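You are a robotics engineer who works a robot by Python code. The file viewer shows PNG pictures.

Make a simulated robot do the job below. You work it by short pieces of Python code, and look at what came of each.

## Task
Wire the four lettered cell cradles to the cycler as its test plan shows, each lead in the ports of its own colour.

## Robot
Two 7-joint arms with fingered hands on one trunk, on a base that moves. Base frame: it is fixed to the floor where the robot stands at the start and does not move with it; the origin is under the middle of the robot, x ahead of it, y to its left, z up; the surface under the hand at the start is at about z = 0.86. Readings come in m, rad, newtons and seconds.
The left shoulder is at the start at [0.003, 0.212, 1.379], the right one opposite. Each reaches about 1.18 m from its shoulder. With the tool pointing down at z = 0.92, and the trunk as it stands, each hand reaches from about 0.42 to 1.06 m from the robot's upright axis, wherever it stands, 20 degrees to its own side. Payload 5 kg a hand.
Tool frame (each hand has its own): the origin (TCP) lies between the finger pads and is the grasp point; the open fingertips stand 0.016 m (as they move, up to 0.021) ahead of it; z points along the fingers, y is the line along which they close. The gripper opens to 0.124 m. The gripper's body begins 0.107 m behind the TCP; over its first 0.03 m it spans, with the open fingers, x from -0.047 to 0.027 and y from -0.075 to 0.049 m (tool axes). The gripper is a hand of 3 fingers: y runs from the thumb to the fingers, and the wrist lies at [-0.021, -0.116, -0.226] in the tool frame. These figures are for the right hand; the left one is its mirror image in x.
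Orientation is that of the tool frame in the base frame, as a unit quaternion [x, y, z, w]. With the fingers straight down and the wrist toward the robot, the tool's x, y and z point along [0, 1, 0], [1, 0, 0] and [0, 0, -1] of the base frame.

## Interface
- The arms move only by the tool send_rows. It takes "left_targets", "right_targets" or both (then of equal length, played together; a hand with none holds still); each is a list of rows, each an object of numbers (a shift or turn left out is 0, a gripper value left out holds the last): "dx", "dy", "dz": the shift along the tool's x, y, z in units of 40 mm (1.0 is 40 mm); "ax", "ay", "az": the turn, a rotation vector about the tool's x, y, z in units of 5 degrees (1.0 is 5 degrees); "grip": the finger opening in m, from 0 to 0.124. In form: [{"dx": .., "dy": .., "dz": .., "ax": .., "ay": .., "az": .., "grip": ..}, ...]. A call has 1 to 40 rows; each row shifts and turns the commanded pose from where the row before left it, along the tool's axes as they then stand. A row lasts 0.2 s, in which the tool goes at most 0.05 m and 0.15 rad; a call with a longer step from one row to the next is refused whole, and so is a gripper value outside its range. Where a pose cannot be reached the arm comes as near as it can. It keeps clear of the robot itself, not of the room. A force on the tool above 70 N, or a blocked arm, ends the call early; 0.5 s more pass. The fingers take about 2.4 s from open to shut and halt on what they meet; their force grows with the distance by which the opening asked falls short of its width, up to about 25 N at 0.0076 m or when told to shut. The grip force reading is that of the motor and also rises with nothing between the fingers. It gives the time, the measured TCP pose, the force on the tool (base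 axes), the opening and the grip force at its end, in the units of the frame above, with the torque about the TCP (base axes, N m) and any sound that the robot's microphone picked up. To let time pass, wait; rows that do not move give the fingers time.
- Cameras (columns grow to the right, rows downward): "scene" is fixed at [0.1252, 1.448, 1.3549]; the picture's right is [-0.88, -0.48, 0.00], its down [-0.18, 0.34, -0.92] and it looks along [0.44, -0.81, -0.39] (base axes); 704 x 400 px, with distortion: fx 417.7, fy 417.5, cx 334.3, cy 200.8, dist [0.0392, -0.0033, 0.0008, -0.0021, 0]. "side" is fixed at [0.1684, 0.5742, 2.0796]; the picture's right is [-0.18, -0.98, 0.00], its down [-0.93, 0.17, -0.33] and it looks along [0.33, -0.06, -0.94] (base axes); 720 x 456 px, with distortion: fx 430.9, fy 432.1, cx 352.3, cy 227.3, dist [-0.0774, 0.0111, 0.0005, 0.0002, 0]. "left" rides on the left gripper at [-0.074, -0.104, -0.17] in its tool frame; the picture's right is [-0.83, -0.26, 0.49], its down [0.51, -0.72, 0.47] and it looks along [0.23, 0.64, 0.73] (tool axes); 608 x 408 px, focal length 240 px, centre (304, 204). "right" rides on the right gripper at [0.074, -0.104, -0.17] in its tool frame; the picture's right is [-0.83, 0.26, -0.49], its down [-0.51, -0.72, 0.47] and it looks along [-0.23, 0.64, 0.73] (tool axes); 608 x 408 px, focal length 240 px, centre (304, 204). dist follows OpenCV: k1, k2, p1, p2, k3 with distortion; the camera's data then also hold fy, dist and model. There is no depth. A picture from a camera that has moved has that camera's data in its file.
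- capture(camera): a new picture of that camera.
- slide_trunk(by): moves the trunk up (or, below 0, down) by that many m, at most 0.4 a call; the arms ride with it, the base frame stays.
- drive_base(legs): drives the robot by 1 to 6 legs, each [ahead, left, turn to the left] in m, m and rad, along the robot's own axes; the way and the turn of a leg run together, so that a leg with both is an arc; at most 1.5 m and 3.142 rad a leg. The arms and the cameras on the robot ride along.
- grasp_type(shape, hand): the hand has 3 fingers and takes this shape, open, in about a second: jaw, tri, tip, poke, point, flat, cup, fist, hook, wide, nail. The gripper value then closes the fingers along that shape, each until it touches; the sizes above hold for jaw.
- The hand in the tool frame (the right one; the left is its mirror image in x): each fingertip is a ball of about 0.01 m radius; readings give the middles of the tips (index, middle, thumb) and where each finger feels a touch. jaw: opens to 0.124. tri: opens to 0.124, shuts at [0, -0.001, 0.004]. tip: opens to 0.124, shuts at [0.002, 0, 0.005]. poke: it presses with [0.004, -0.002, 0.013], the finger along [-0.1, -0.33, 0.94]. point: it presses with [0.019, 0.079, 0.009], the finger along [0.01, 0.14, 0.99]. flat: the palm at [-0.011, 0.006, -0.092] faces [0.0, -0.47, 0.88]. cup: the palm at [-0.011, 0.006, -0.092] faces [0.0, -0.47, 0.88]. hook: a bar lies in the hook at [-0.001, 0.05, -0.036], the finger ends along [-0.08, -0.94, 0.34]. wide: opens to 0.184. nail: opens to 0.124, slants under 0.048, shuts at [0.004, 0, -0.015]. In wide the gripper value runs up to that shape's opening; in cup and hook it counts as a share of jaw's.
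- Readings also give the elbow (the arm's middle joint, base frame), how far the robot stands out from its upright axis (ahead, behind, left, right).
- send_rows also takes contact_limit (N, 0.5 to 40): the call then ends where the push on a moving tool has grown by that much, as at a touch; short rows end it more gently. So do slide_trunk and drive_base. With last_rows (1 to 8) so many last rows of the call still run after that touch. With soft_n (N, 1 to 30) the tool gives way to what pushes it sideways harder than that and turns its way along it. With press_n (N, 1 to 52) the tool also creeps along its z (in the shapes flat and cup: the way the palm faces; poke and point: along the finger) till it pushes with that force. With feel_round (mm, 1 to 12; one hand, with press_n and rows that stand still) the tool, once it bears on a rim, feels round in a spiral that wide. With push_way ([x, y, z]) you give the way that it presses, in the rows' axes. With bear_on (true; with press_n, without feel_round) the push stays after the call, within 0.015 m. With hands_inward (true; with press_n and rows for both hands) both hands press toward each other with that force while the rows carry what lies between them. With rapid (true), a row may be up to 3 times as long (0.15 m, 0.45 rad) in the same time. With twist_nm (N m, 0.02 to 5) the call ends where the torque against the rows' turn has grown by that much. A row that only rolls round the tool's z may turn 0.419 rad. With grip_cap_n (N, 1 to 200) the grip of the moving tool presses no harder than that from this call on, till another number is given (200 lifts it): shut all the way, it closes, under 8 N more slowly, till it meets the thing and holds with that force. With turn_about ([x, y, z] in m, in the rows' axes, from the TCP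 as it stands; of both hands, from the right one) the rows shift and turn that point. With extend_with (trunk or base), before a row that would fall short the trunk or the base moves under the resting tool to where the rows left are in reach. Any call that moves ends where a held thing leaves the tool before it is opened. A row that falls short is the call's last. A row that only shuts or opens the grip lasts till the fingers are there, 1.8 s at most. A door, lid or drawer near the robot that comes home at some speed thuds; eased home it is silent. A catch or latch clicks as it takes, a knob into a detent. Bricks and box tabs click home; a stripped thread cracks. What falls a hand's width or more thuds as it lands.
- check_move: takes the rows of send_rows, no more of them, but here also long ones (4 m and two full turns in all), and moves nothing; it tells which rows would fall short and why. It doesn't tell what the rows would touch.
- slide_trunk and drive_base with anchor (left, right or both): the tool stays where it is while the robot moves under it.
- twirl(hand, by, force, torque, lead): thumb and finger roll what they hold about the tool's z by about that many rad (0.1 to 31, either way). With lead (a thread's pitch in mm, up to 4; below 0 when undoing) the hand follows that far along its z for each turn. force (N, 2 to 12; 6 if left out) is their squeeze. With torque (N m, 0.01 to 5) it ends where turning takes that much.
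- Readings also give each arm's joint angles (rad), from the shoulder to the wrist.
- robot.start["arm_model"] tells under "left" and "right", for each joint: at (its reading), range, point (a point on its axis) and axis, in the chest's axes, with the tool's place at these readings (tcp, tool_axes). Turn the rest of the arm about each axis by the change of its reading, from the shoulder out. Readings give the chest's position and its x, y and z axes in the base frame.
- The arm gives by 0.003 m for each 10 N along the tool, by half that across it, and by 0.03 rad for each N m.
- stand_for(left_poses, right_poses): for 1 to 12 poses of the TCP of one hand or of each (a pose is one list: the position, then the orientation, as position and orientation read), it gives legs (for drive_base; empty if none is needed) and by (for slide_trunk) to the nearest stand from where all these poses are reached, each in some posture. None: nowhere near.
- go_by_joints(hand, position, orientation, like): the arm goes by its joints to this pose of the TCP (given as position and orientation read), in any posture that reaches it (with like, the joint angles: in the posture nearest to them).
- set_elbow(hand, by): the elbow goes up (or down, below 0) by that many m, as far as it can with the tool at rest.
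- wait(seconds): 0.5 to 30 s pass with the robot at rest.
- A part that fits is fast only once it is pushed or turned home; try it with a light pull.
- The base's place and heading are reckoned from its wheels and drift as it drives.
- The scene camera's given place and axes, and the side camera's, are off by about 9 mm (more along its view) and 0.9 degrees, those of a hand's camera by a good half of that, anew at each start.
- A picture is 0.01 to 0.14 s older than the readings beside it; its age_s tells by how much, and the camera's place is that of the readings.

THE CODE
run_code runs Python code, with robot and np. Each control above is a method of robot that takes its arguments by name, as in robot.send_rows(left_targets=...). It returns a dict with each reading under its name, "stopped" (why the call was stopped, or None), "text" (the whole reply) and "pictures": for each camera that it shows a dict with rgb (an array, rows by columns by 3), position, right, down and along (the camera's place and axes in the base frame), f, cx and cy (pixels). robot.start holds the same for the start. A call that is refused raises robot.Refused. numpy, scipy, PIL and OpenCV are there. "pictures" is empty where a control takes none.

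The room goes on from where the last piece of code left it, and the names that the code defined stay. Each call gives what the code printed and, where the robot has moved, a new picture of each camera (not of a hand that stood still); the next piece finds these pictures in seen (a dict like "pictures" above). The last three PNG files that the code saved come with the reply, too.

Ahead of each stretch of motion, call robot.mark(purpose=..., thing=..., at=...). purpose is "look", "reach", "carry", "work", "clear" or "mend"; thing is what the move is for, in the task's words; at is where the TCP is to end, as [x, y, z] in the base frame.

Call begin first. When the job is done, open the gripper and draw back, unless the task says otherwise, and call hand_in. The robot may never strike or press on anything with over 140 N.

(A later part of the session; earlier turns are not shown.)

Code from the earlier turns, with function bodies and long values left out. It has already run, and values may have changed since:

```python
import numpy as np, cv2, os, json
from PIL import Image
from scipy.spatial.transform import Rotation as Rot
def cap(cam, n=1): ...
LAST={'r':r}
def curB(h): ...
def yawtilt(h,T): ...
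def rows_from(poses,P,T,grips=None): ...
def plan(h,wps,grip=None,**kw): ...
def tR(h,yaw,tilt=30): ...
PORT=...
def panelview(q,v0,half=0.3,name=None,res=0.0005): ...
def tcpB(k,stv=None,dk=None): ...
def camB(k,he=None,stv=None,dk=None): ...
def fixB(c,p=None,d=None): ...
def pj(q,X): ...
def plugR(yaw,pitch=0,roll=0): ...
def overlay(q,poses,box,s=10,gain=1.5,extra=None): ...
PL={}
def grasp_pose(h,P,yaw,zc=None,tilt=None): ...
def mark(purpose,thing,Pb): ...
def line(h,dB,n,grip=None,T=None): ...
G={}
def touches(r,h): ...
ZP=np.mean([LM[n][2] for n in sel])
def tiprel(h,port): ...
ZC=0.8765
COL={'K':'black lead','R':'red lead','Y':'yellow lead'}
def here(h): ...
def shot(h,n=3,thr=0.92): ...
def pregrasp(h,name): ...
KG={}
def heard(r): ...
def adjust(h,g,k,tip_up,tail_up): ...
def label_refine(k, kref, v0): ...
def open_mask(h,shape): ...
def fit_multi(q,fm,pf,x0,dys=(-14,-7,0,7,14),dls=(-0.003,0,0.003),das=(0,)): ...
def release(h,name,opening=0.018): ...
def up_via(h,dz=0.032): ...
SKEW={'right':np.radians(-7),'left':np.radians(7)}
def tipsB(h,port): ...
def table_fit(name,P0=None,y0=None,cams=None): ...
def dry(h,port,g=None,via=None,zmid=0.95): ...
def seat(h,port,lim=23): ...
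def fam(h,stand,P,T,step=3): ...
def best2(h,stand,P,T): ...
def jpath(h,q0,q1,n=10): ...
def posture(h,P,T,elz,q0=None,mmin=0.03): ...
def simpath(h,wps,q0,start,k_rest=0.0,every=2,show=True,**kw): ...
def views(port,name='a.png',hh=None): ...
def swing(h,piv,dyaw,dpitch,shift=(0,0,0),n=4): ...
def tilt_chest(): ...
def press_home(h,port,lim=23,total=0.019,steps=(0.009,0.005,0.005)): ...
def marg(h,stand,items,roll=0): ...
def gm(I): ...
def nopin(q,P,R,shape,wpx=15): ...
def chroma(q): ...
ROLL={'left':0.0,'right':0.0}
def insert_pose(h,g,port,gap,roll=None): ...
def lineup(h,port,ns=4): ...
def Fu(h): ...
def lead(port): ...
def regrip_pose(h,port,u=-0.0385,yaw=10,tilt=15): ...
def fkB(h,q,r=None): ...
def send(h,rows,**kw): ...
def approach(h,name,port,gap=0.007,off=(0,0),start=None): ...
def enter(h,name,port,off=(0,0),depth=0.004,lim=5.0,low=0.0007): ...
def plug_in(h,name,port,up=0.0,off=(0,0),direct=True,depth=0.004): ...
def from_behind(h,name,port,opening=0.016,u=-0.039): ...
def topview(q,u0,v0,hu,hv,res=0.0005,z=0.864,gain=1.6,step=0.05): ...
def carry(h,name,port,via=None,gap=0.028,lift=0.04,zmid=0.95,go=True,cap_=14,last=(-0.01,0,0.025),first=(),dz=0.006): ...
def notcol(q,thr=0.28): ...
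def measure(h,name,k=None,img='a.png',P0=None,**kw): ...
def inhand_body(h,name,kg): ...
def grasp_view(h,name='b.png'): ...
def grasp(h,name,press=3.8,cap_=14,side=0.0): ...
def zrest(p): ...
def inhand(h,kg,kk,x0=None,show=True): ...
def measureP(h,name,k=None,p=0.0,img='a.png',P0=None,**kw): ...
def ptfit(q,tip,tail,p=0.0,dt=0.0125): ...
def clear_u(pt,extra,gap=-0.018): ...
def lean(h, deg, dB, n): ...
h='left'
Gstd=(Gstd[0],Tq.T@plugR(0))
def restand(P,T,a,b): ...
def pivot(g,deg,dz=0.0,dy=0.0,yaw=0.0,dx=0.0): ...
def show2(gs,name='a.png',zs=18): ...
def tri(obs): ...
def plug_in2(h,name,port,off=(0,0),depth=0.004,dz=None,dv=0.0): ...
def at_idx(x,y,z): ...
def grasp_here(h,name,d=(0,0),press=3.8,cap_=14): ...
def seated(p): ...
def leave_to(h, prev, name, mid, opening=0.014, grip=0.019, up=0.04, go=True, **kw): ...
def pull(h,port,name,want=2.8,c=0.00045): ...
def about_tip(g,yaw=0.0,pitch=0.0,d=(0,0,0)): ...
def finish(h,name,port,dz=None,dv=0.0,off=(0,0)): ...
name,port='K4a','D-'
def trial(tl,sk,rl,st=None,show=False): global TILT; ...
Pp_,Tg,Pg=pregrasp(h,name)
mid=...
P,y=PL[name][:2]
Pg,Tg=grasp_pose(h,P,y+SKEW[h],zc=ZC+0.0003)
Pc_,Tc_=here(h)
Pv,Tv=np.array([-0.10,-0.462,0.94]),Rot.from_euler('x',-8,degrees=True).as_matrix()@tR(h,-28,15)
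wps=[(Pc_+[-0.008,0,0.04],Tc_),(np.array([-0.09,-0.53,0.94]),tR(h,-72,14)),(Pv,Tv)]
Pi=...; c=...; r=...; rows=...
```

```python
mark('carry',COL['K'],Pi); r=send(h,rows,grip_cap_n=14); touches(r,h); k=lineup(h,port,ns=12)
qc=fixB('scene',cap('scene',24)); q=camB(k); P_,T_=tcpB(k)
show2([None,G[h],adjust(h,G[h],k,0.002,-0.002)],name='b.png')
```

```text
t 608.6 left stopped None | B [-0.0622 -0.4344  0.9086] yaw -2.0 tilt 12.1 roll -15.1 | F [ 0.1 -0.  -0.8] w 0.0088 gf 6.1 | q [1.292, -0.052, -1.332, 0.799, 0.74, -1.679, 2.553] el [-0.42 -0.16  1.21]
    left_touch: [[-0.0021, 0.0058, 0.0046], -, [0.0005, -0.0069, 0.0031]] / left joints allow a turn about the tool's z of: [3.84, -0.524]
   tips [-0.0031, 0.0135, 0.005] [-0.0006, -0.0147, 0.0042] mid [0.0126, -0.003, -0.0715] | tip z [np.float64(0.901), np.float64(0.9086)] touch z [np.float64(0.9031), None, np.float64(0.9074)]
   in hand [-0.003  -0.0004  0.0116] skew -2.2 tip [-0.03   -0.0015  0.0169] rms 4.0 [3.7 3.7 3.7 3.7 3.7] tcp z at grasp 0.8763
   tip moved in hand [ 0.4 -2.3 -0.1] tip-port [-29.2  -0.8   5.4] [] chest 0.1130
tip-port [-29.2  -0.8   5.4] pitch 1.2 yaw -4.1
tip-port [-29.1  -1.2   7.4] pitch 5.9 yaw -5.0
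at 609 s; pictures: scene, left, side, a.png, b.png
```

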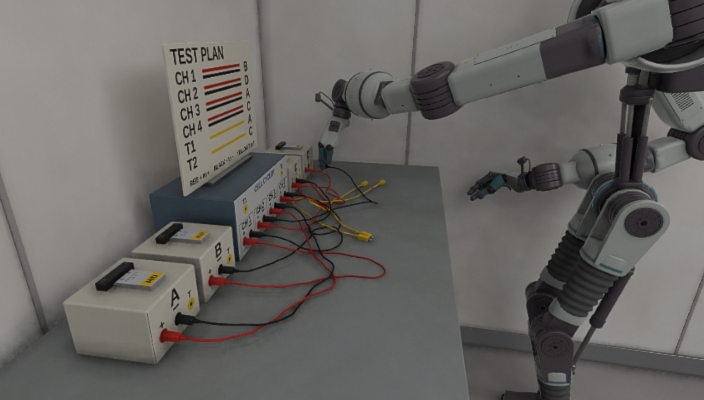

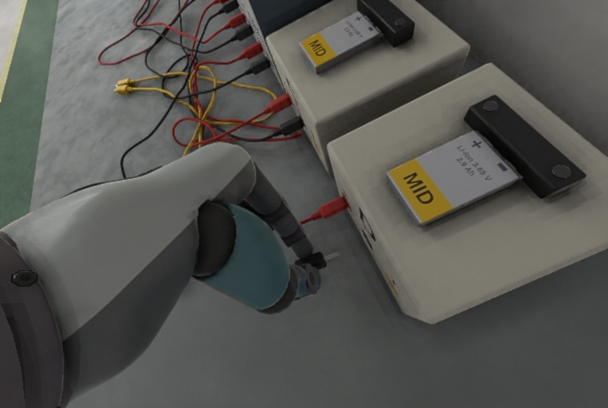

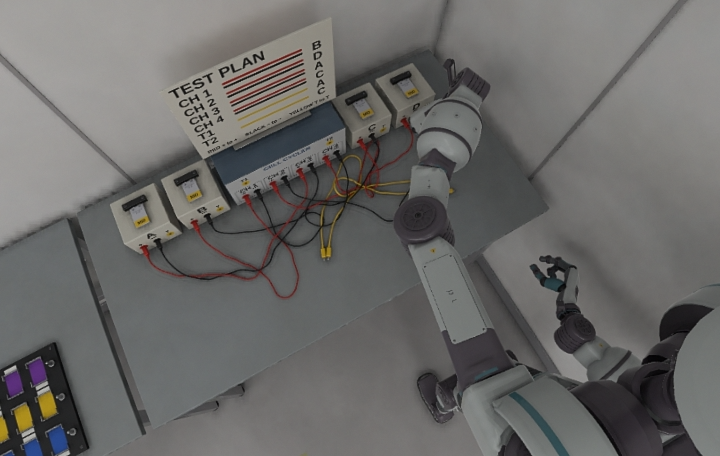

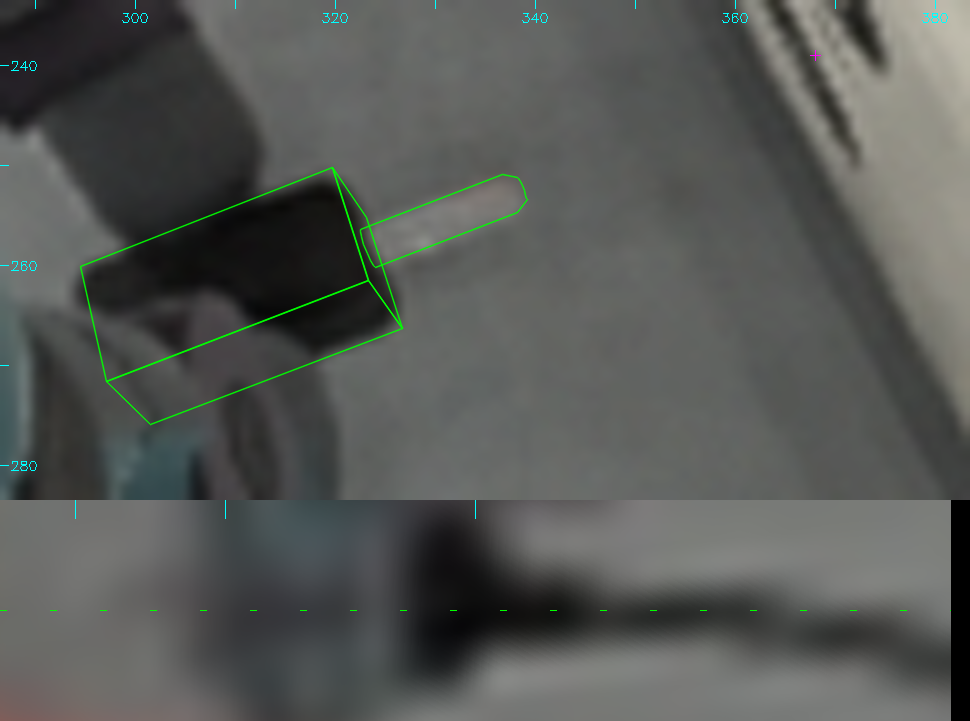

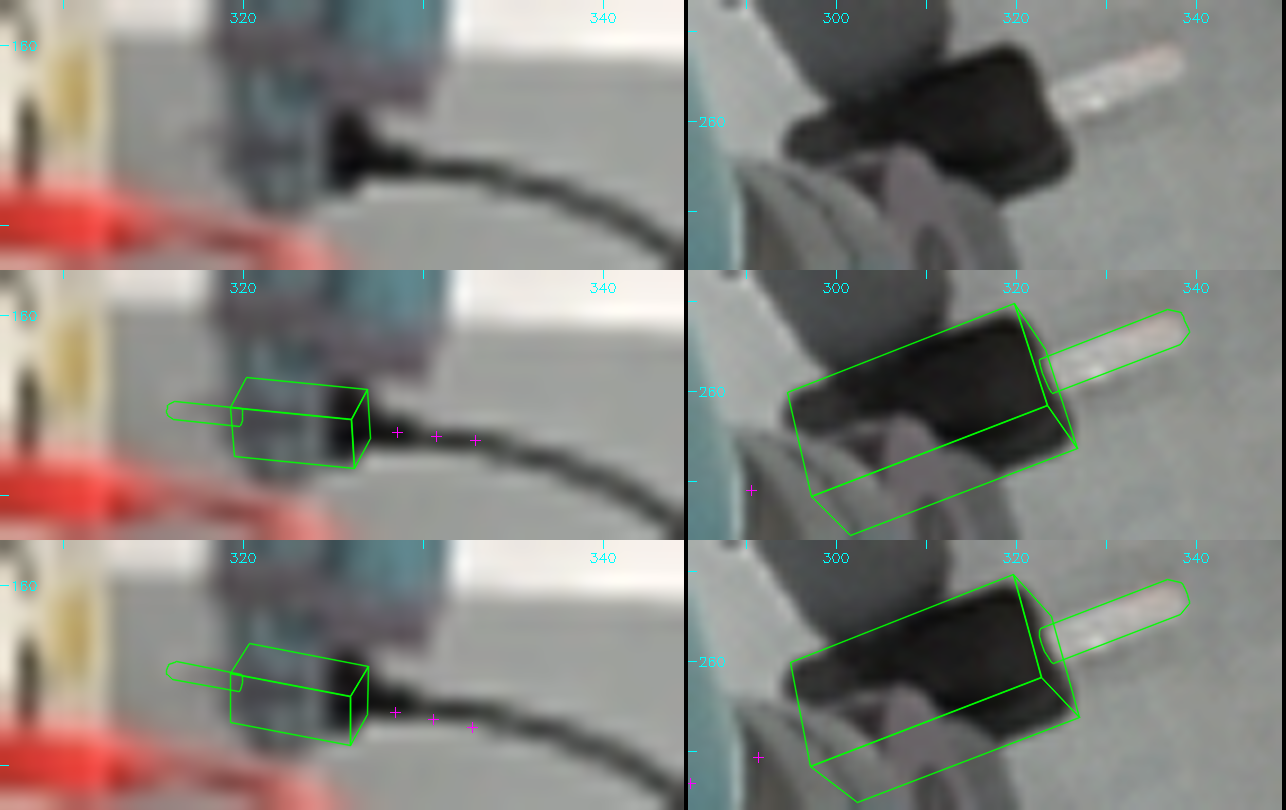

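```python
TILT=15; SKEW[h]=np.radians(9); BACK=0.005
def plug_in3(h,name,port,off=(0,0),depth=0.004,ln=0.0,go=0.007):
    ok=enter(h,name,port,off=off,depth=depth,low=0.0002)
    if ok:
        d=tiprel(h,port)*1e-3-[0,off[0],off[1]]
        r=send(h,lean(h,ln,[go,lead(port)*0.4-0.5*np.clip(d[1],-0.002,0.002),-0.0011-0.5*np.clip(d[2]+0.0005,-0.001,0.003)],4),contact_limit=12); d=tiprel(h,port); print('   tip',d,'chest %.4f'%tilt_chest())
        ok='snap' in heard(r)
        if not ok and d[0]>7.0 and d[2]<1.5+off[1]*1e3 and not r['stopped']:
            r=send(h,line(h,[0.009+(21+Fu(h))*0.0004,lead(port)*0.7,-0.0008],7),contact_limit=26+min(Fu(h),0),grip_cap_n=22); print('   tip',tiprel(h,port),'fingers',tipsB(h,port).tolist(),'chest %.4f'%tilt_chest()); ok='snap' in heard(r)
        if ok: ok=pull(h,port,name)
    print('SEATED' if ok else 'NOT SEATED')
    if not ok: views(port,hh=h)
    return ok
print(lead(port)); ok=plug_in3(h,name,port,off=(0,0.0004),depth=0.003,ln=4.0,go=0.0065)
```

```text
0.0007206913171667197
left hand would fall short: row 5 (row 5: the arm is stretched; short by 0.008 m and 0.0 rad; the last pose is in reach with the trunk moved by -0.1 m; with extend_with the robot looks for a place from which the rows are in reach)
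left fingertips at the last pose, as now bent (base frame): [[0.91, 0.26, 0.896], [0.882, 0.252, 0.97], [0.917, 0.234, 0.904]]
NOT SEATED
at 609 s; pictures: scene, side, a.png
```

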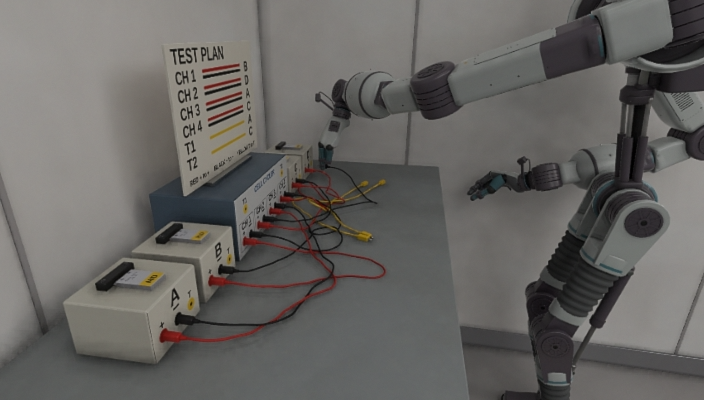

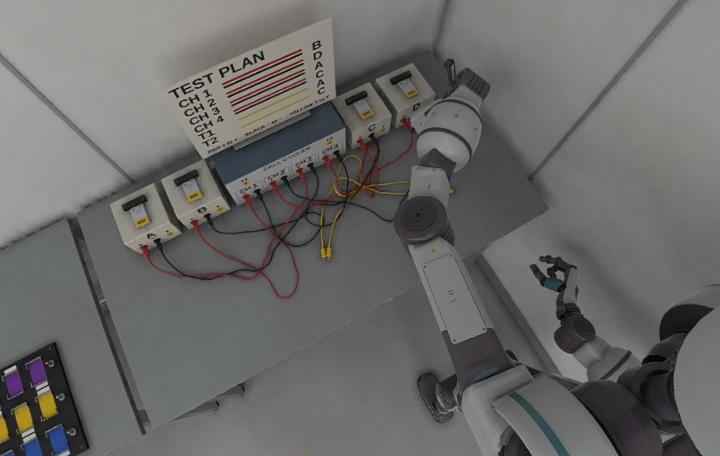

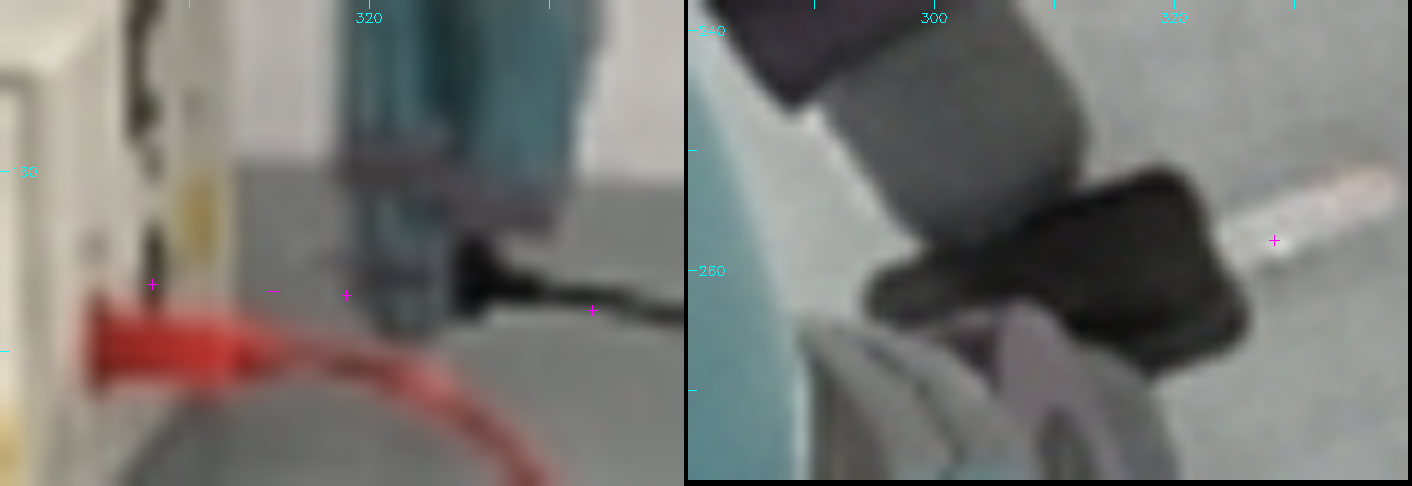

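```python
Pi,Ti=insert_pose(h,G[h],port,-0.003); P_,T_=curB(h)
for ln in(4,6,8):
    c0=np.array([-0.001,0,0.0045]); Tl=Ti@Rot.from_euler('y',-ln,degrees=True).as_matrix(); Pl=Pi+Ti@c0-Tl@c0+[0.0065,0,-0.001]
    ps=[(Pi+[-0.012,0,0],Ti),(Pi,Ti),(Pl,Tl),(Pl+[0.017,0,-0.001],Tl)]
    c=robot.check_move(left_targets=rows_from(ps,P_,T_,[None]*4)); o=simpath(h,ps,LAST['r']['left_joint angles'],(P_,T_),show=False,rad=0.001,vmax=0.006)
    print(ln,c['text'][:120],'min q4 %.2f'%min(x[0][3] for x in o),o[-1][0].round(2))
```

```text
4 every row is in reach
left fingertips at the last pose, as now bent (base frame): [[0.913, 0.26, 0.895], [0.88, 0.25, 0. min q4 0.34 [ 1.35 -0.25 -1.32  0.34  0.72 -1.5   2.48]
6 every row is in reach
left fingertips at the last pose, as now bent (base frame): [[0.913, 0.26, 0.895], [0.878, 0.249,  min q4 0.43 [ 1.34 -0.21 -1.34  0.43  0.7  -1.52  2.54]
8 every row is in reach
left fingertips at the last pose, as now bent (base frame): [[0.913, 0.26, 0.895], [0.876, 0.248,  min q4 0.50 [ 1.33 -0.19 -1.35  0.5   0.68 -1.53  2.59]
at 609 s; pictures: scene, side
```

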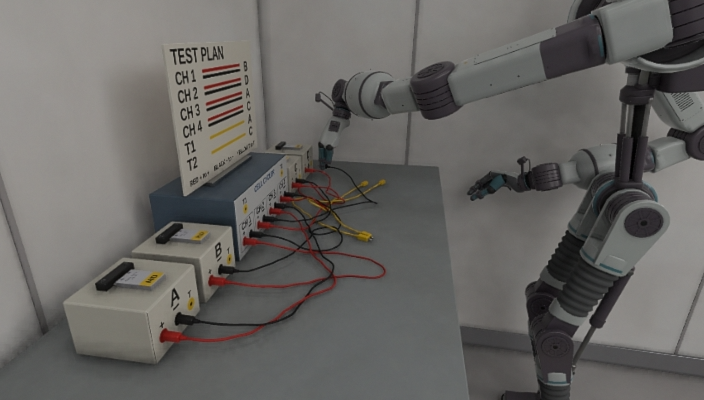

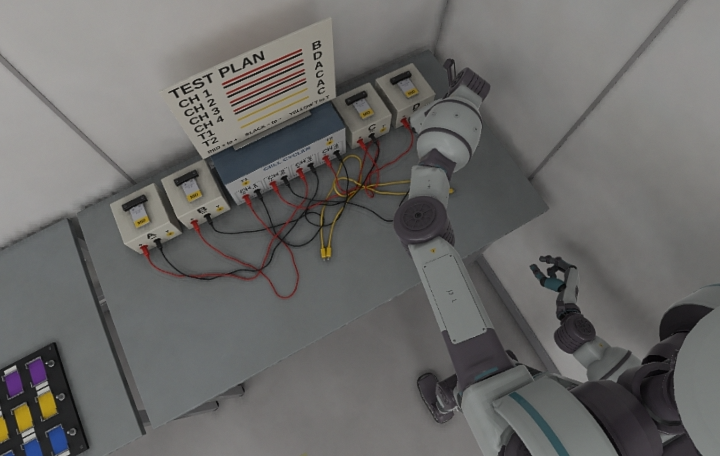

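```python
CHK=0.03
def approach(h,name,port,gap=0.007,off=(0,0),start=None):
    Pi,Ti=insert_pose(h,G[h],port,gap); Pi=Pi+[0,off[0],off[1]]
    rows=plan(h,[(Pi+[-0.006,0,0],Ti),(Pi,Ti)],start=start or here(h),vmax=0.012,vend=0.003,rad=0.006,wmax=0.06)
    c=robot.check_move(**{h+'_targets':rows+line(h,[CHK,0,0],2,T=Ti)})
    if not c['text'].startswith('every row is in reach'): print(c['text']); return None
    mark('work',COL[name[0]],Pi+[0.022,0,0]); r=send(h,rows); d=tiprel(h,port); print('   tip',d,'chest %.4f'%tilt_chest()); return d
CHK=0.012; ok=plug_in3(h,name,port,off=(0,0.0004),depth=0.003,ln=7.0,go=0.0065); CHK=0.03
```

```text
t 609.7 left stopped None | B [-0.039  -0.4363  0.9038] yaw 2.1 tilt 11.0 roll -15.2 | F [-0.3  0.2  0.1] w 0.0092 gf 6.4 | q [1.33, -0.154, -1.346, 0.555, 0.784, -1.611, 2.519] el [-0.43 -0.2   1.22]
    left_touch: [[-0.0018, 0.0056, 0.0056], -, [0.0002, -0.0067, 0.0039]] / left joints allow a turn about the tool's z of: [3.665, -0.175]
   tip [-6.4  0.2 -0.6] chest 0.1105
t 611.2 left stopped None | B [-0.0303 -0.4377  0.9026] yaw 2.1 tilt 11.0 roll -15.2 | F [-1.4  0.4 -0.2] w 0.0085 gf 6.0 | q [1.342, -0.195, -1.34, 0.457, 0.782, -1.574, 2.478] el [-0.43 -0.22  1.23]
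    left_touch: [[-0.0035, 0.0059, 0.0043], -, [0.0, -0.0069, 0.0038]] / left joints allow a turn about the tool's z of: [3.491, 0.0]
   tip [ 2.3 -1.3 -1.8]
t 612.4 left stopped None | B [-0.025  -0.4356  0.9033] yaw 2.2 tilt 17.7 roll -14.9 | F [-5.3  1.2 -0.6] w 0.0086 gf 13.8 | q [1.33, -0.14, -1.417, 0.59, 0.768, -1.557, 2.627] el [-0.42 -0.2   1.23]
    left_touch: [[-0.0028, 0.0069, 0.0047], -, [-0.0001, -0.006, 0.0021]] / left joints allow a turn about the tool's z of: [3.84, -0.175]
   tip [ 8.   1.  -1.2] chest 0.1078
t 614.4 left stopped stopped in row 7 (left hand): the force on the tool changed by as much as was asked; the commanded pose now lies on the row's line, as far along as the tool got | B [-0.0207 -0.4367  0.904 ] yaw 3.1 tilt 17.5 roll -14.8 | F [-8.9  2.4  2.3] w 0.0074 gf 22.0 | q [1.333, -0.18, -1.405, 0.504, 0.766, -1.538, 2.602] el [-0.43 -0.22  1.23]
    left_touch: [[-0.0102, 0.0056, 0.0063], -, [0.0017, -0.0061, 0.0029]] / left joints allow a turn about the tool's z of: [3.84, -0.175] / stopped in row 7 (left hand): the force on the tool changed by as much as was asked; the commanded pose now lies on the row's line, as far along as the tool got
   jump expected 9.4
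   tip [12.4  0.4 -0.6] fingers [[-9.4, 15.0, 5.1], [-20.7, -10.2, 10.2]] chest 0.1060
NOT SEATED
at 614 s; pictures: scene, left, side, a.png
```

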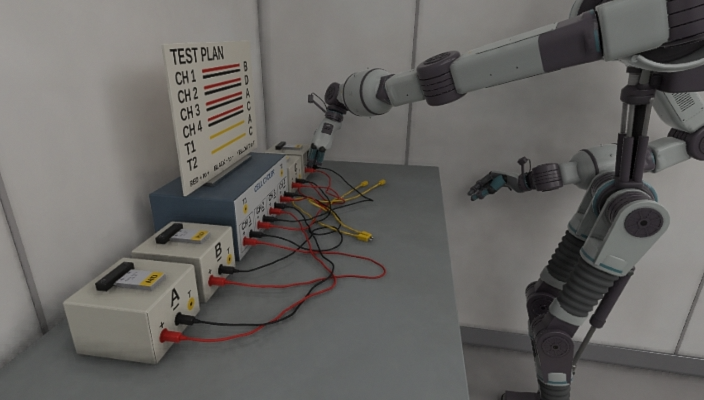

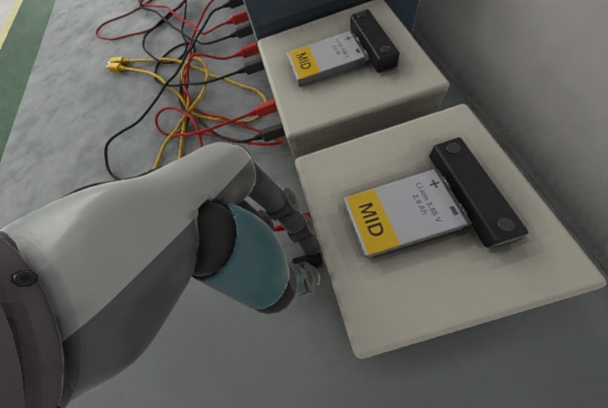

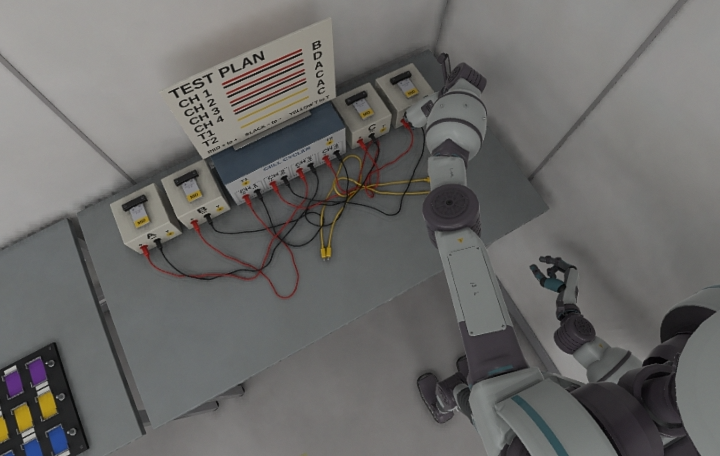

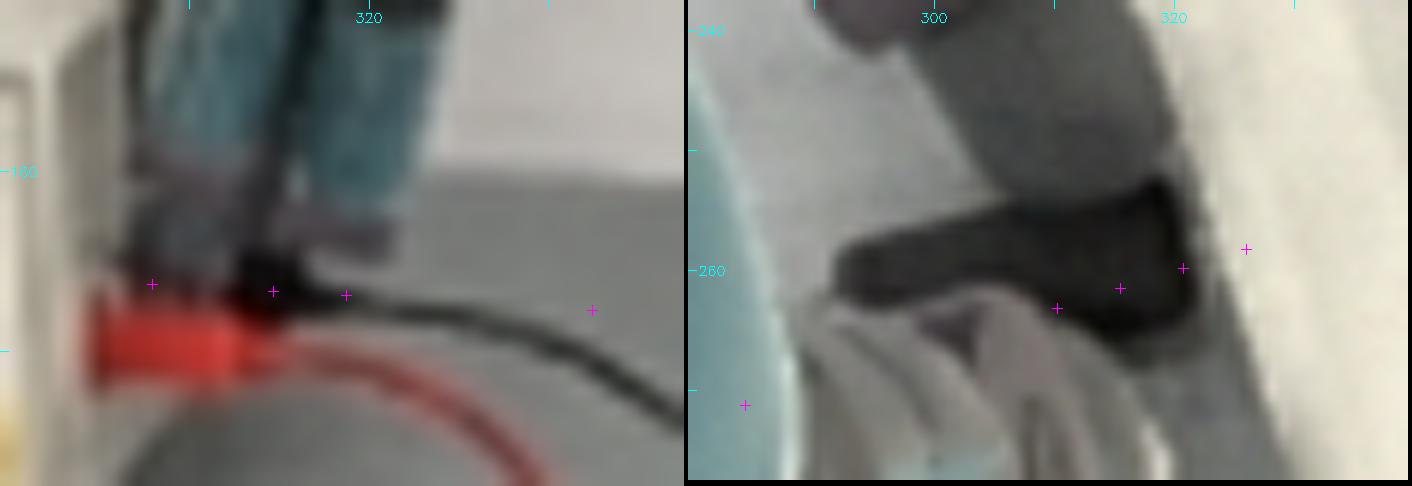

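```python
Pq,Tq=regrip_pose(h,port,-0.039,tilt=17); print(Pq,np.degrees(yawtilt(h,Tq)))
```

```text
[-0.04449785 -0.43971182  0.89702516] [ 10.34527005  14.80451753 -14.76688961]
at 614 s; pictures: none, as the robot has not moved
```

```python
P_,T_=curB(h)
def behind_pose(h,port,u,yaw,tilt,roll,dz=0.0004):
    T=plugR(0,0,np.radians(roll))@tR(h,yaw,tilt); m=np.array([-0.0017,-0.001,0.0045]); return PORT[port]+[u,0,dz]-T@m,T
for a in[(8,20,-9),(8,22,-9),(7,22,-7)]:
    Pq,Tq=behind_pose(h,port,-0.039,*a); ps=[(Pq,Tq),(Pq+[0.02,0,0],Tq)]
    c=robot.check_move(left_targets=plan(h,ps,rad=0.001,vmax=0.01)); o=simpath(h,ps,LAST['r']['left_joint angles'],(P_,T_),show=False,rad=0.001,vmax=0.006)
    print(a,np.degrees(yawtilt(h,Tq)).round(1),c['text'][:60],'min q4 %.2f'%min(x[0][3] for x in o),o[-1][0].round(2))
```

```text
(8, 20, -9) [ 8.1 18.9 -8.9] left hand would fall short: row 5 (row 5: the arm is stretch min q4 0.13 [ 1.36 -0.39 -1.44  0.13  0.73 -1.5   2.58]
(8, 22, -9) [ 8.1 21.  -8.9] every row is in reach
left fingertips at the last pose, as n min q4 0.27 [ 1.35 -0.33 -1.45  0.27  0.71 -1.54  2.66]
(7, 22, -7) [ 7.1 21.3 -6.9] left hand would fall short: row 5 (row 5: joint 2 at its end min q4 0.08 [ 1.35 -0.43 -1.47  0.08  0.7  -1.48  2.59]
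at 614 s; pictures: scene, side
```

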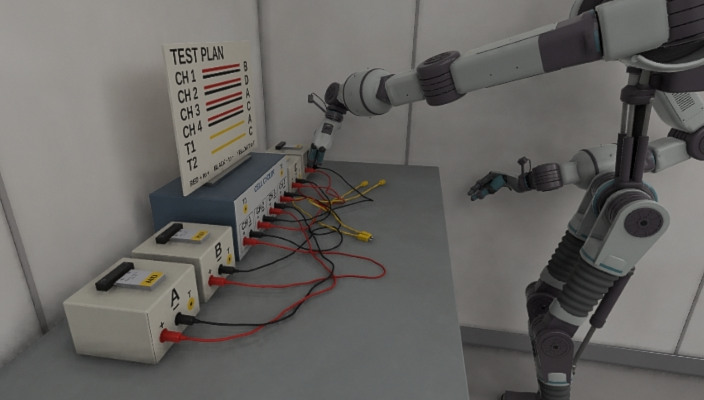

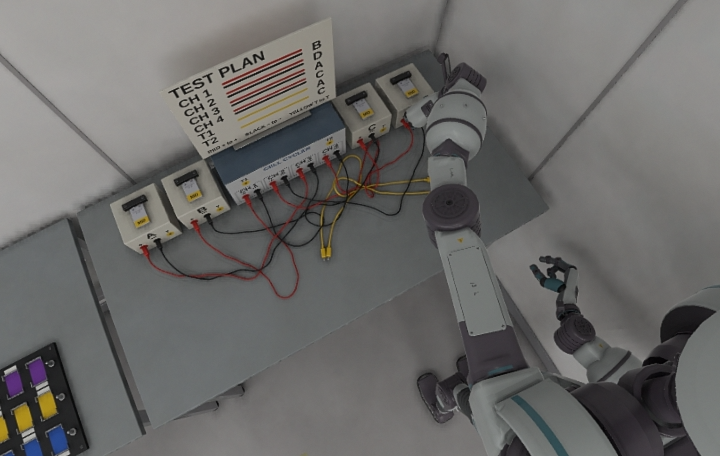

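```python
mark('work',COL['K'],PORT[port]+[-0.032,0,0.004])
r=send(h,line(h,[-0.004,0,0],2)+[dict(grip=0.014)]); print(tipsB(h,port).tolist(),'chest %.4f'%tilt_chest())
Pq,Tq=behind_pose(h,port,-0.040,7,24,-11)
rows=plan(h,[(Pq+[0.003,0,0.004],Tq),(Pq,Tq)],vmax=0.009,vend=0.004,wmax=0.06,rad=0.004); c=robot.check_move(left_targets=rows+line(h,[0.022,0,0],2,T=Tq)); print(c['text'][:80])
r=send(h,rows+[dict(grip=0.0)],grip_cap_n=12); f=tipsB(h,port); print('   fingers',f.tolist(),'chest %.4f'%tilt_chest())
views(port,hh=h)
```

```text
t 615.8 left stopped None | B [-0.0201 -0.4387  0.9016] yaw 2.3 tilt 18.2 roll -14.7 | F [ 1.2 -0.7  3.6] w 0.015 gf 0.0 | q [1.332, -0.173, -1.41, 0.524, 0.756, -1.536, 2.609] el [-0.43 -0.21  1.23]
    left_touch: [[-0.0095, 0.033, -0.0034], -, -] / left joints allow a turn about the tool's z of: [3.84, -0.175]
[[-9.8, 15.5, 2.1], [-19.5, -17.5, 8.4]] chest 0.1075
every row is in reach
left fingertips at the last pose, as now bent (base frame)
t 618.2 left stopped None | B [-0.0439 -0.4358  0.8972] yaw 7.1 tilt 22.7 roll -11.1 | F [-1.6  0.  -0.2] w 0.0 gf 7.0 | q [1.302, -0.157, -1.445, 0.632, 0.688, -1.634, 2.8] el [-0.43 -0.2   1.22]
    left_touch: [[-0.0043, 0.0019, 0.0047], -, [-0.0027, -0.0041, 0.004]] / left joints allow a turn about the tool's z of: [4.538, -0.349]
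   fingers [[-38.8, 12.4, -2.6], [-40.6, -8.8, 3.3]] chest 0.1080
at 618 s; pictures: scene, left, side, a.png
```

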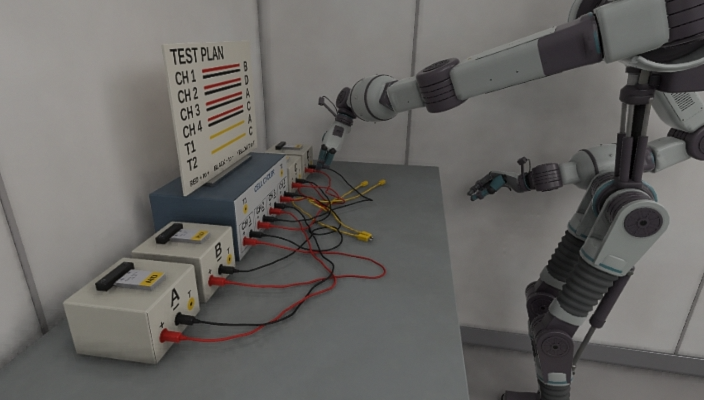

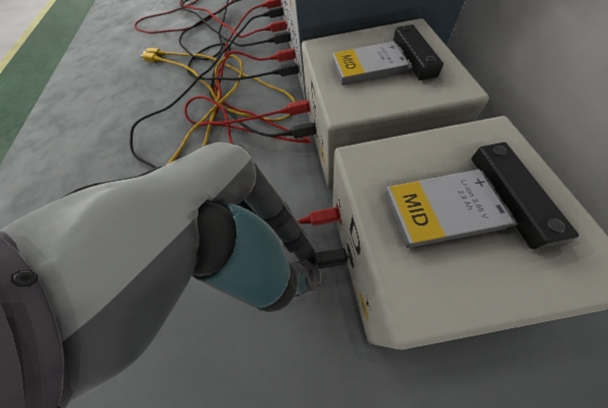

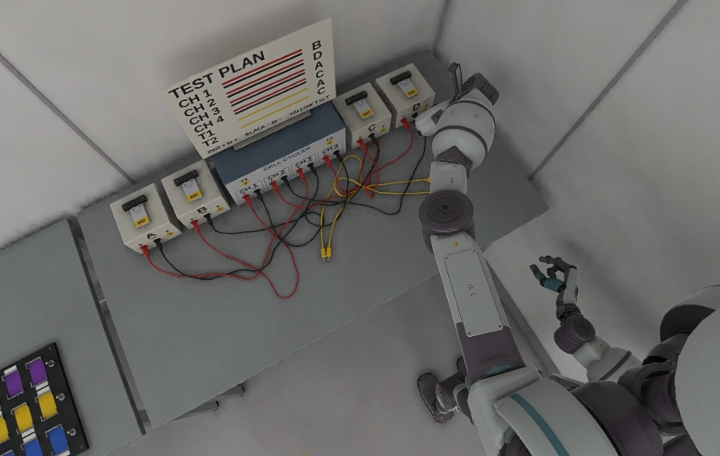

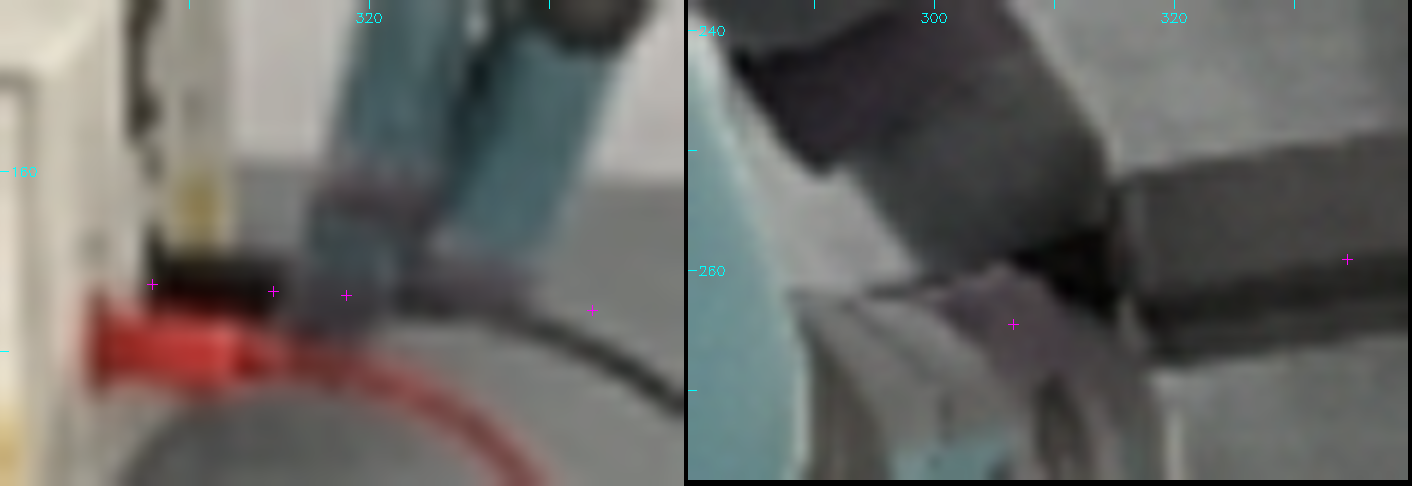

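```python
r=send(h,line(h,[0.002,-0.0013,0],1)+line(h,[0.0125,lead(port)*0.5,-0.001],7),contact_limit=28); print('   fingers',tipsB(h,port).tolist(),'chest %.4f'%tilt_chest())
ok='snap' in heard(r)
if ok: ok=pull(h,port,name,want=3.2)
print(ok)
if not ok: views(port,hh=h)
```

```text
t 620.1 left stopped None | B [-0.0373 -0.4385  0.8973] yaw 7.3 tilt 22.2 roll -10.9 | F [-22.6   1.4   0.6] w 0.0 gf 11.7 | q [1.311, -0.202, -1.438, 0.531, 0.688, -1.602, 2.758] el [-0.44 -0.23  1.22]
    left_touch: [[-0.0051, 0.0058, 0.0061], -, [0.0003, -0.0015, 0.0034]] / left joints allow a turn about the tool's z of: [4.189, -0.175] / heard: snap
   fingers [[-33.6, 12.2, -3.8], [-37.4, -9.7, 1.9]] chest 0.1062
t 621.2 left stopped None | B [-0.0403 -0.4375  0.8966] yaw 7.2 tilt 22.7 roll -11.1 | F [ 1.3 -1.   0.5] w 0.0 gf 14.7 | q [1.302, -0.175, -1.436, 0.595, 0.679, -1.621, 2.786] el [-0.43 -0.21  1.21]
    left_touch: [[-0.0052, 0.0043, 0.0058], -, [-0.0008, -0.0019, 0.0033]] / left joints allow a turn about the tool's z of: [4.363, -0.349]
   pull 1.3 N
t 622.1 left stopped None | B [-0.0407 -0.4374  0.8962] yaw 7.2 tilt 22.7 roll -11.1 | F [ 3.3 -1.7  2.3] w 0.0 gf 15.1 | q [1.302, -0.173, -1.436, 0.599, 0.677, -1.625, 2.787] el [-0.43 -0.21  1.22]
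    left_touch: [[-0.0048, 0.004, 0.007], -, [-0.002, -0.0013, 0.0032]] / left joints allow a turn about the tool's z of: [4.363, -0.349]
   pull 3.3 N
True
at 622 s; pictures: scene, left, side
```

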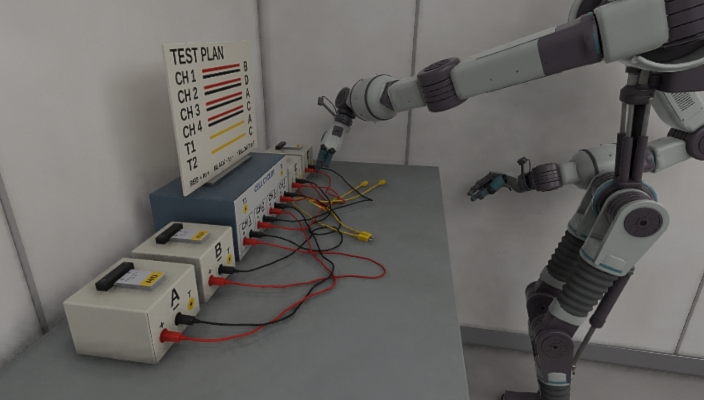

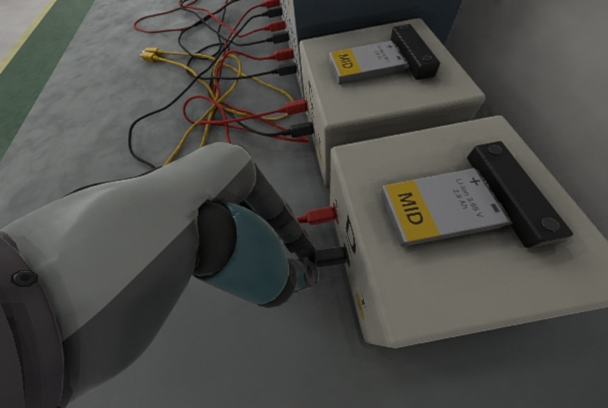

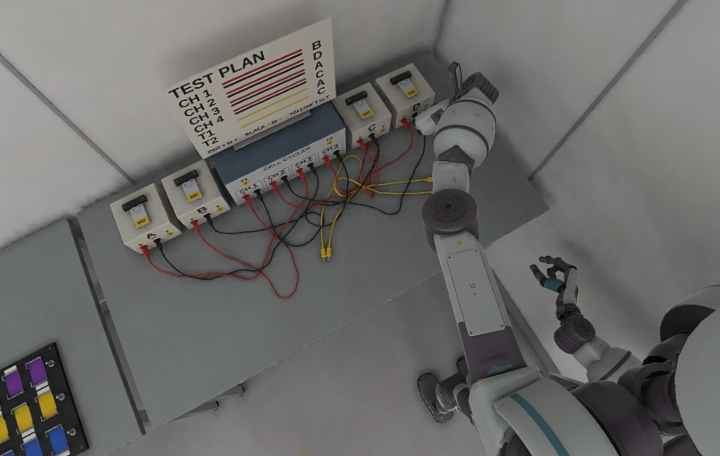

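```python
qs=fixB('side',cap('side',16)); qc=fixB('scene',cap('scene',16))
Image.fromarray(topview(qs,-0.165,-0.2,0.175,0.3,0.0004,ZP,1.9,0.05)).save('a.png')
Image.fromarray(overlay(qc,[],(285,150,395,235),12,gain=2.0)).save('b.png')
PL['Y2a']=(np.r_[-0.212,-0.376,ZP],np.radians(-115),0); PL['Y2b']=(np.r_[-0.269,-0.401,ZP],np.radians(-114),0)
name,port='Y2a','T2'; Pp_,Tg,Pg=pregrasp(h,name); Pc_,Tc_=curB(h); q0=LAST['r']['left_joint angles']
mid=[(np.array([-0.10,-0.43,0.96]),tR(h,-22,18)),(Pp_+[0.012,-0.005,0.045],tR(h,-95,15))]
o=simpath(h,up_via(h)+mid+[(Pp_,Tg),(Pg,Tg)],q0,(Pc_,Tc_),show=False,rad=0.02); print(min(x[2] for x in o),o[-1][0].round(2))
for tl in(15,22,28):
  for sk in(9,2):
    for rl in(0,-10,-20):
        Tq=tR(h,sk,tl); gq=(Gstd[0],Tq.T@plugR(0)); Pi,Ti=insert_pose(h,gq,port,0.028,np.radians(rl))
        o2=simpath(h,[(Pg+[0,0,0.05],Tg),(np.array([-0.17,-0.25,0.98]),tR(h,-50,tl)),(Pi+[-0.025,-0.005,0.01],Ti),(Pi,Ti),(Pi+[0.052,0,0],Ti)],o[-1][0],(Pg,Tg),show=False,rad=0.02)
        print(tl,sk,rl,'%.2f'%min(x[2] for x in o2),o2[-4][0].round(2),o2[-1][0].round(2))
```

```text
0.17412932374950874 [ 1.42  0.56 -1.83  1.72  0.6  -0.79  1.54]
15 9 0 0.03 [ 1.4   0.44 -1.49  1.29  0.83 -1.94  2.71] [ 1.42  0.36 -1.5   1.09  0.81 -1.86  2.61]
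15 9 -10 0.14 [ 1.38  0.51 -1.43  1.35  0.91 -1.83  2.72] [ 1.41  0.44 -1.44  1.15  0.9  -1.77  2.62]
15 9 -20 0.25 [ 1.36  0.58 -1.38  1.39  1.   -1.71  2.71] [ 1.39  0.51 -1.38  1.2   1.   -1.66  2.61]
15 2 0 0.09 [ 1.4   0.48 -1.52  1.36  0.8  -1.88  2.64] [ 1.43  0.4  -1.53  1.17  0.79 -1.8   2.54]
15 2 -10 0.21 [ 1.39  0.55 -1.46  1.4   0.88 -1.77  2.64] [ 1.41  0.48 -1.46  1.22  0.88 -1.71  2.55]
15 2 -20 0.32 [ 1.36  0.62 -1.4   1.44  0.97 -1.65  2.64] [ 1.39  0.55 -1.4   1.26  0.97 -1.6   2.55]
22 9 0 0.02 [ 1.34  0.46 -1.45  1.37  0.7  -1.94  2.79] [ 1.37  0.39 -1.46  1.18  0.68 -1.86  2.7 ]
22 9 -10 0.14 [ 1.33  0.53 -1.39  1.42  0.78 -1.83  2.8 ] [ 1.36  0.46 -1.4   1.25  0.78 -1.77  2.72]
22 9 -20 0.15 [ 1.31  0.6  -1.34  1.46  0.88 -1.71  2.81] [ 1.34  0.53 -1.34  1.29  0.87 -1.66  2.73]
22 2 0 0.09 [ 1.35  0.5  -1.48  1.44  0.67 -1.88  2.71] [ 1.38  0.44 -1.48  1.26  0.67 -1.8   2.63]
22 2 -10 0.21 [ 1.33  0.57 -1.42  1.48  0.76 -1.76  2.73] [ 1.36  0.51 -1.42  1.31  0.75 -1.7   2.65]
22 2 -20 0.22 [ 1.31  0.64 -1.37  1.52  0.85 -1.64  2.75] [ 1.34  0.57 -1.37  1.35  0.85 -1.58  2.66]
28 9 0 0.02 [ 1.29  0.47 -1.42  1.42  0.57 -1.94  2.83] [ 1.32  0.41 -1.42  1.25  0.56 -1.86  2.76]
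28 9 -10 0.10 [ 1.28  0.54 -1.36  1.48  0.66 -1.84  2.87] [ 1.31  0.48 -1.36  1.31  0.66 -1.77  2.79]
28 9 -20 0.08 [ 1.26  0.6  -1.3   1.52  0.76 -1.72  2.89] [ 1.29  0.54 -1.31  1.36  0.76 -1.66  2.81]
28 2 0 0.09 [ 1.3   0.52 -1.44  1.48  0.55 -1.87  2.76] [ 1.33  0.46 -1.44  1.32  0.55 -1.8   2.7 ]
28 2 -10 0.17 [ 1.28  0.58 -1.38  1.54  0.64 -1.76  2.8 ] [ 1.31  0.52 -1.38  1.38  0.64 -1.69  2.73]
28 2 -20 0.14 [ 1.26  0.65 -1.33  1.58  0.73 -1.64  2.83] [ 1.29  0.59 -1.33  1.42  0.73 -1.58  2.75]
at 622 s; pictures: a.png, b.png
```

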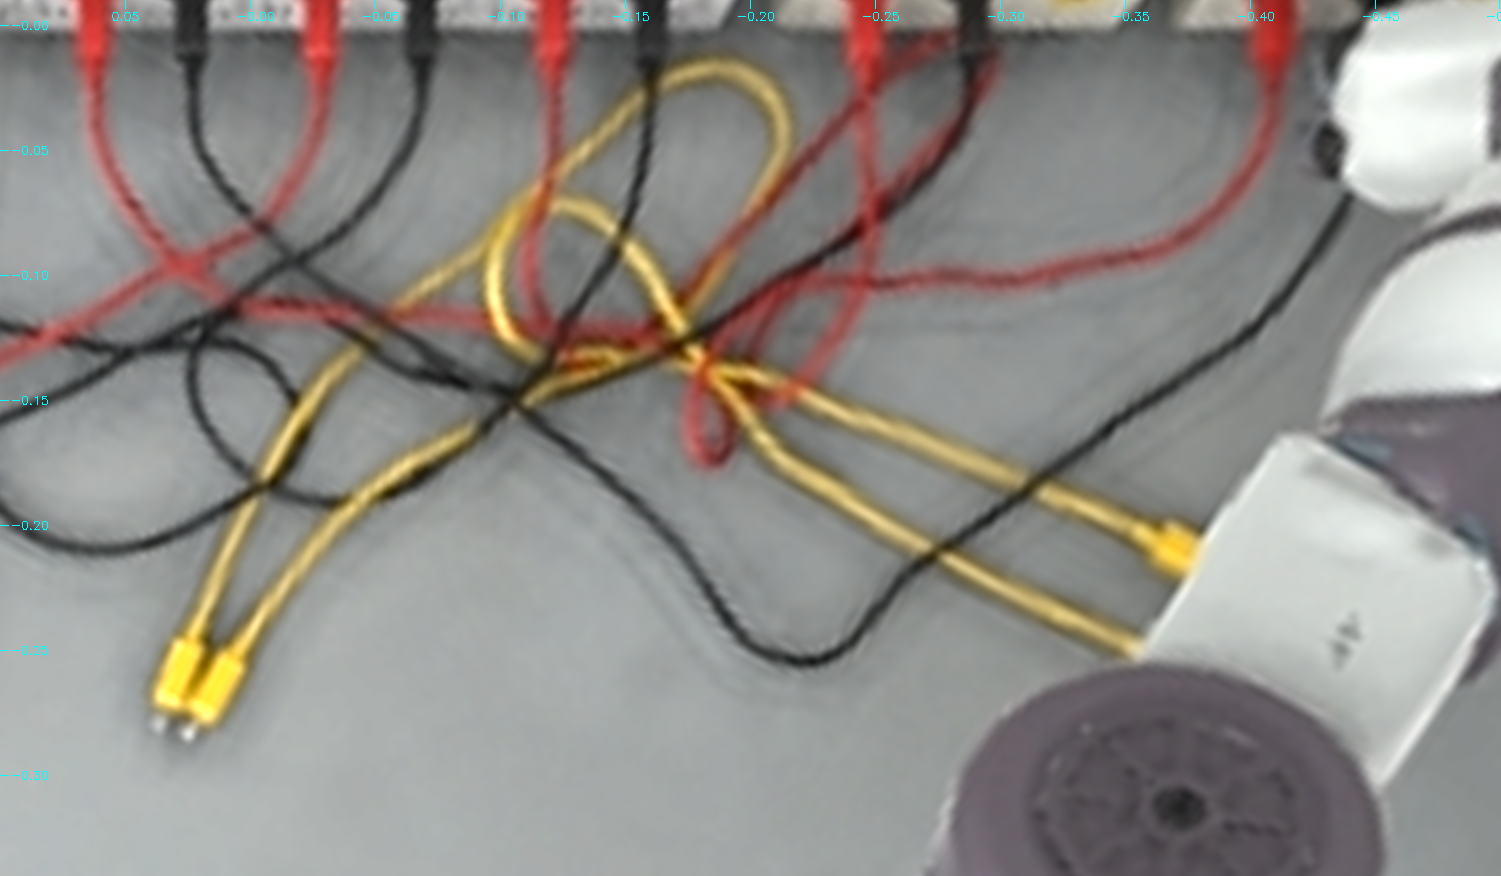

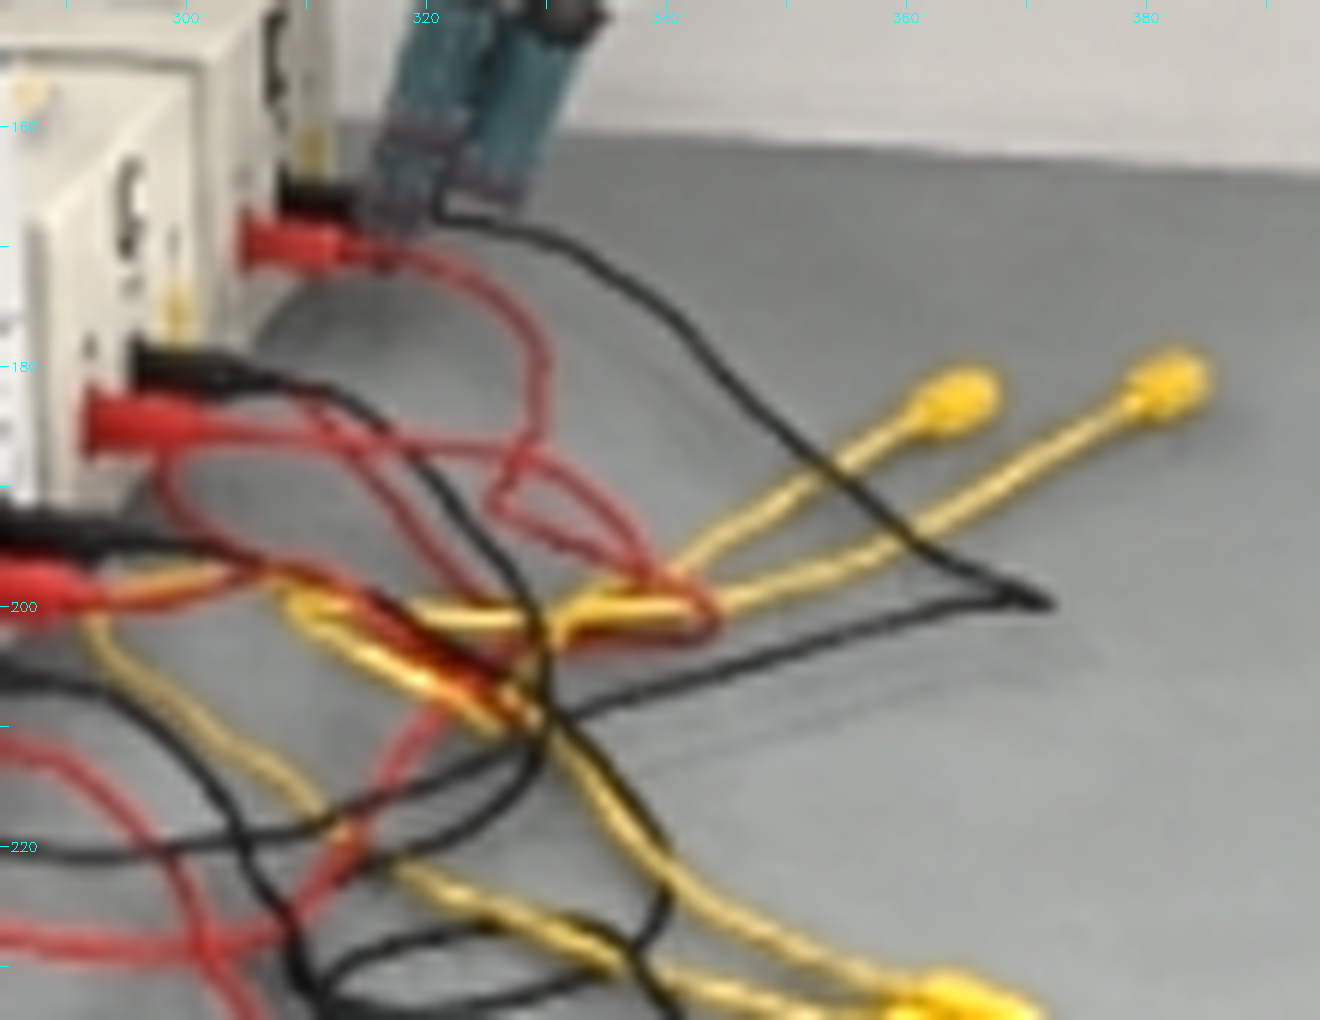

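```python
ROLL[h]=np.radians(-16)
k=leave_to(h,'K4a',name,mid,opening=0.015,grip=0.02)
qc=fixB('scene',cap('scene',16)); P,y=PL[name][:2]; c=pj(qc,P)[0]
Image.fromarray(np.vstack([overlay(qc,[] if p is None else [(np.r_[P[:2],zrest(p)],plugR(y,p))],(c[0]-24,c[1]-7,c[0]+12,c[1]+12),16,gain=2.0,extra=[] if p is None else [(np.r_[P[:2],zrest(p)]-plugR(y,p)[:,0]*d)[None] for d in(0.025,0.04,0.06)]) for p in(None,0,np.radians(-6))])).save('b.png')
```

```text
t 625.0 left stopped None | B [-0.0367 -0.4385  0.9138] yaw 7.1 tilt 22.6 roll -11.1 | F [0.  0.4 0. ] w 0.0145 gf 0.1 | q [1.318, -0.168, -1.424, 0.614, 0.679, -1.642, 2.779] el [-0.43 -0.21  1.22]
    left joints allow a turn about the tool's z of: [4.363, -0.349]
t 629.7 left stopped None | B [-0.21   -0.3608  0.9176] yaw -105.9 tilt 14.8 roll 0.6 | F [ 0.4 -0.4  0.8] w 0.0185 gf 0.0 | q [1.447, 0.593, -1.813, 1.768, 0.651, -0.81, 1.504] el [-0.43  0.14  1.28]
    left joints allow a turn about the tool's z of: [0.873, -2.269]
   refine n=1 [-0.2 -0.4  0.2  0.3  0.   0.4] rms px 0.04
    Y2a [-0.2134 -0.3758  0.8655] yaw -118.1 rms 4.2 moved [-1.4  0.2  0. ] -3.1
at 630 s; pictures: scene, right, left, side, a.png, b.png
```

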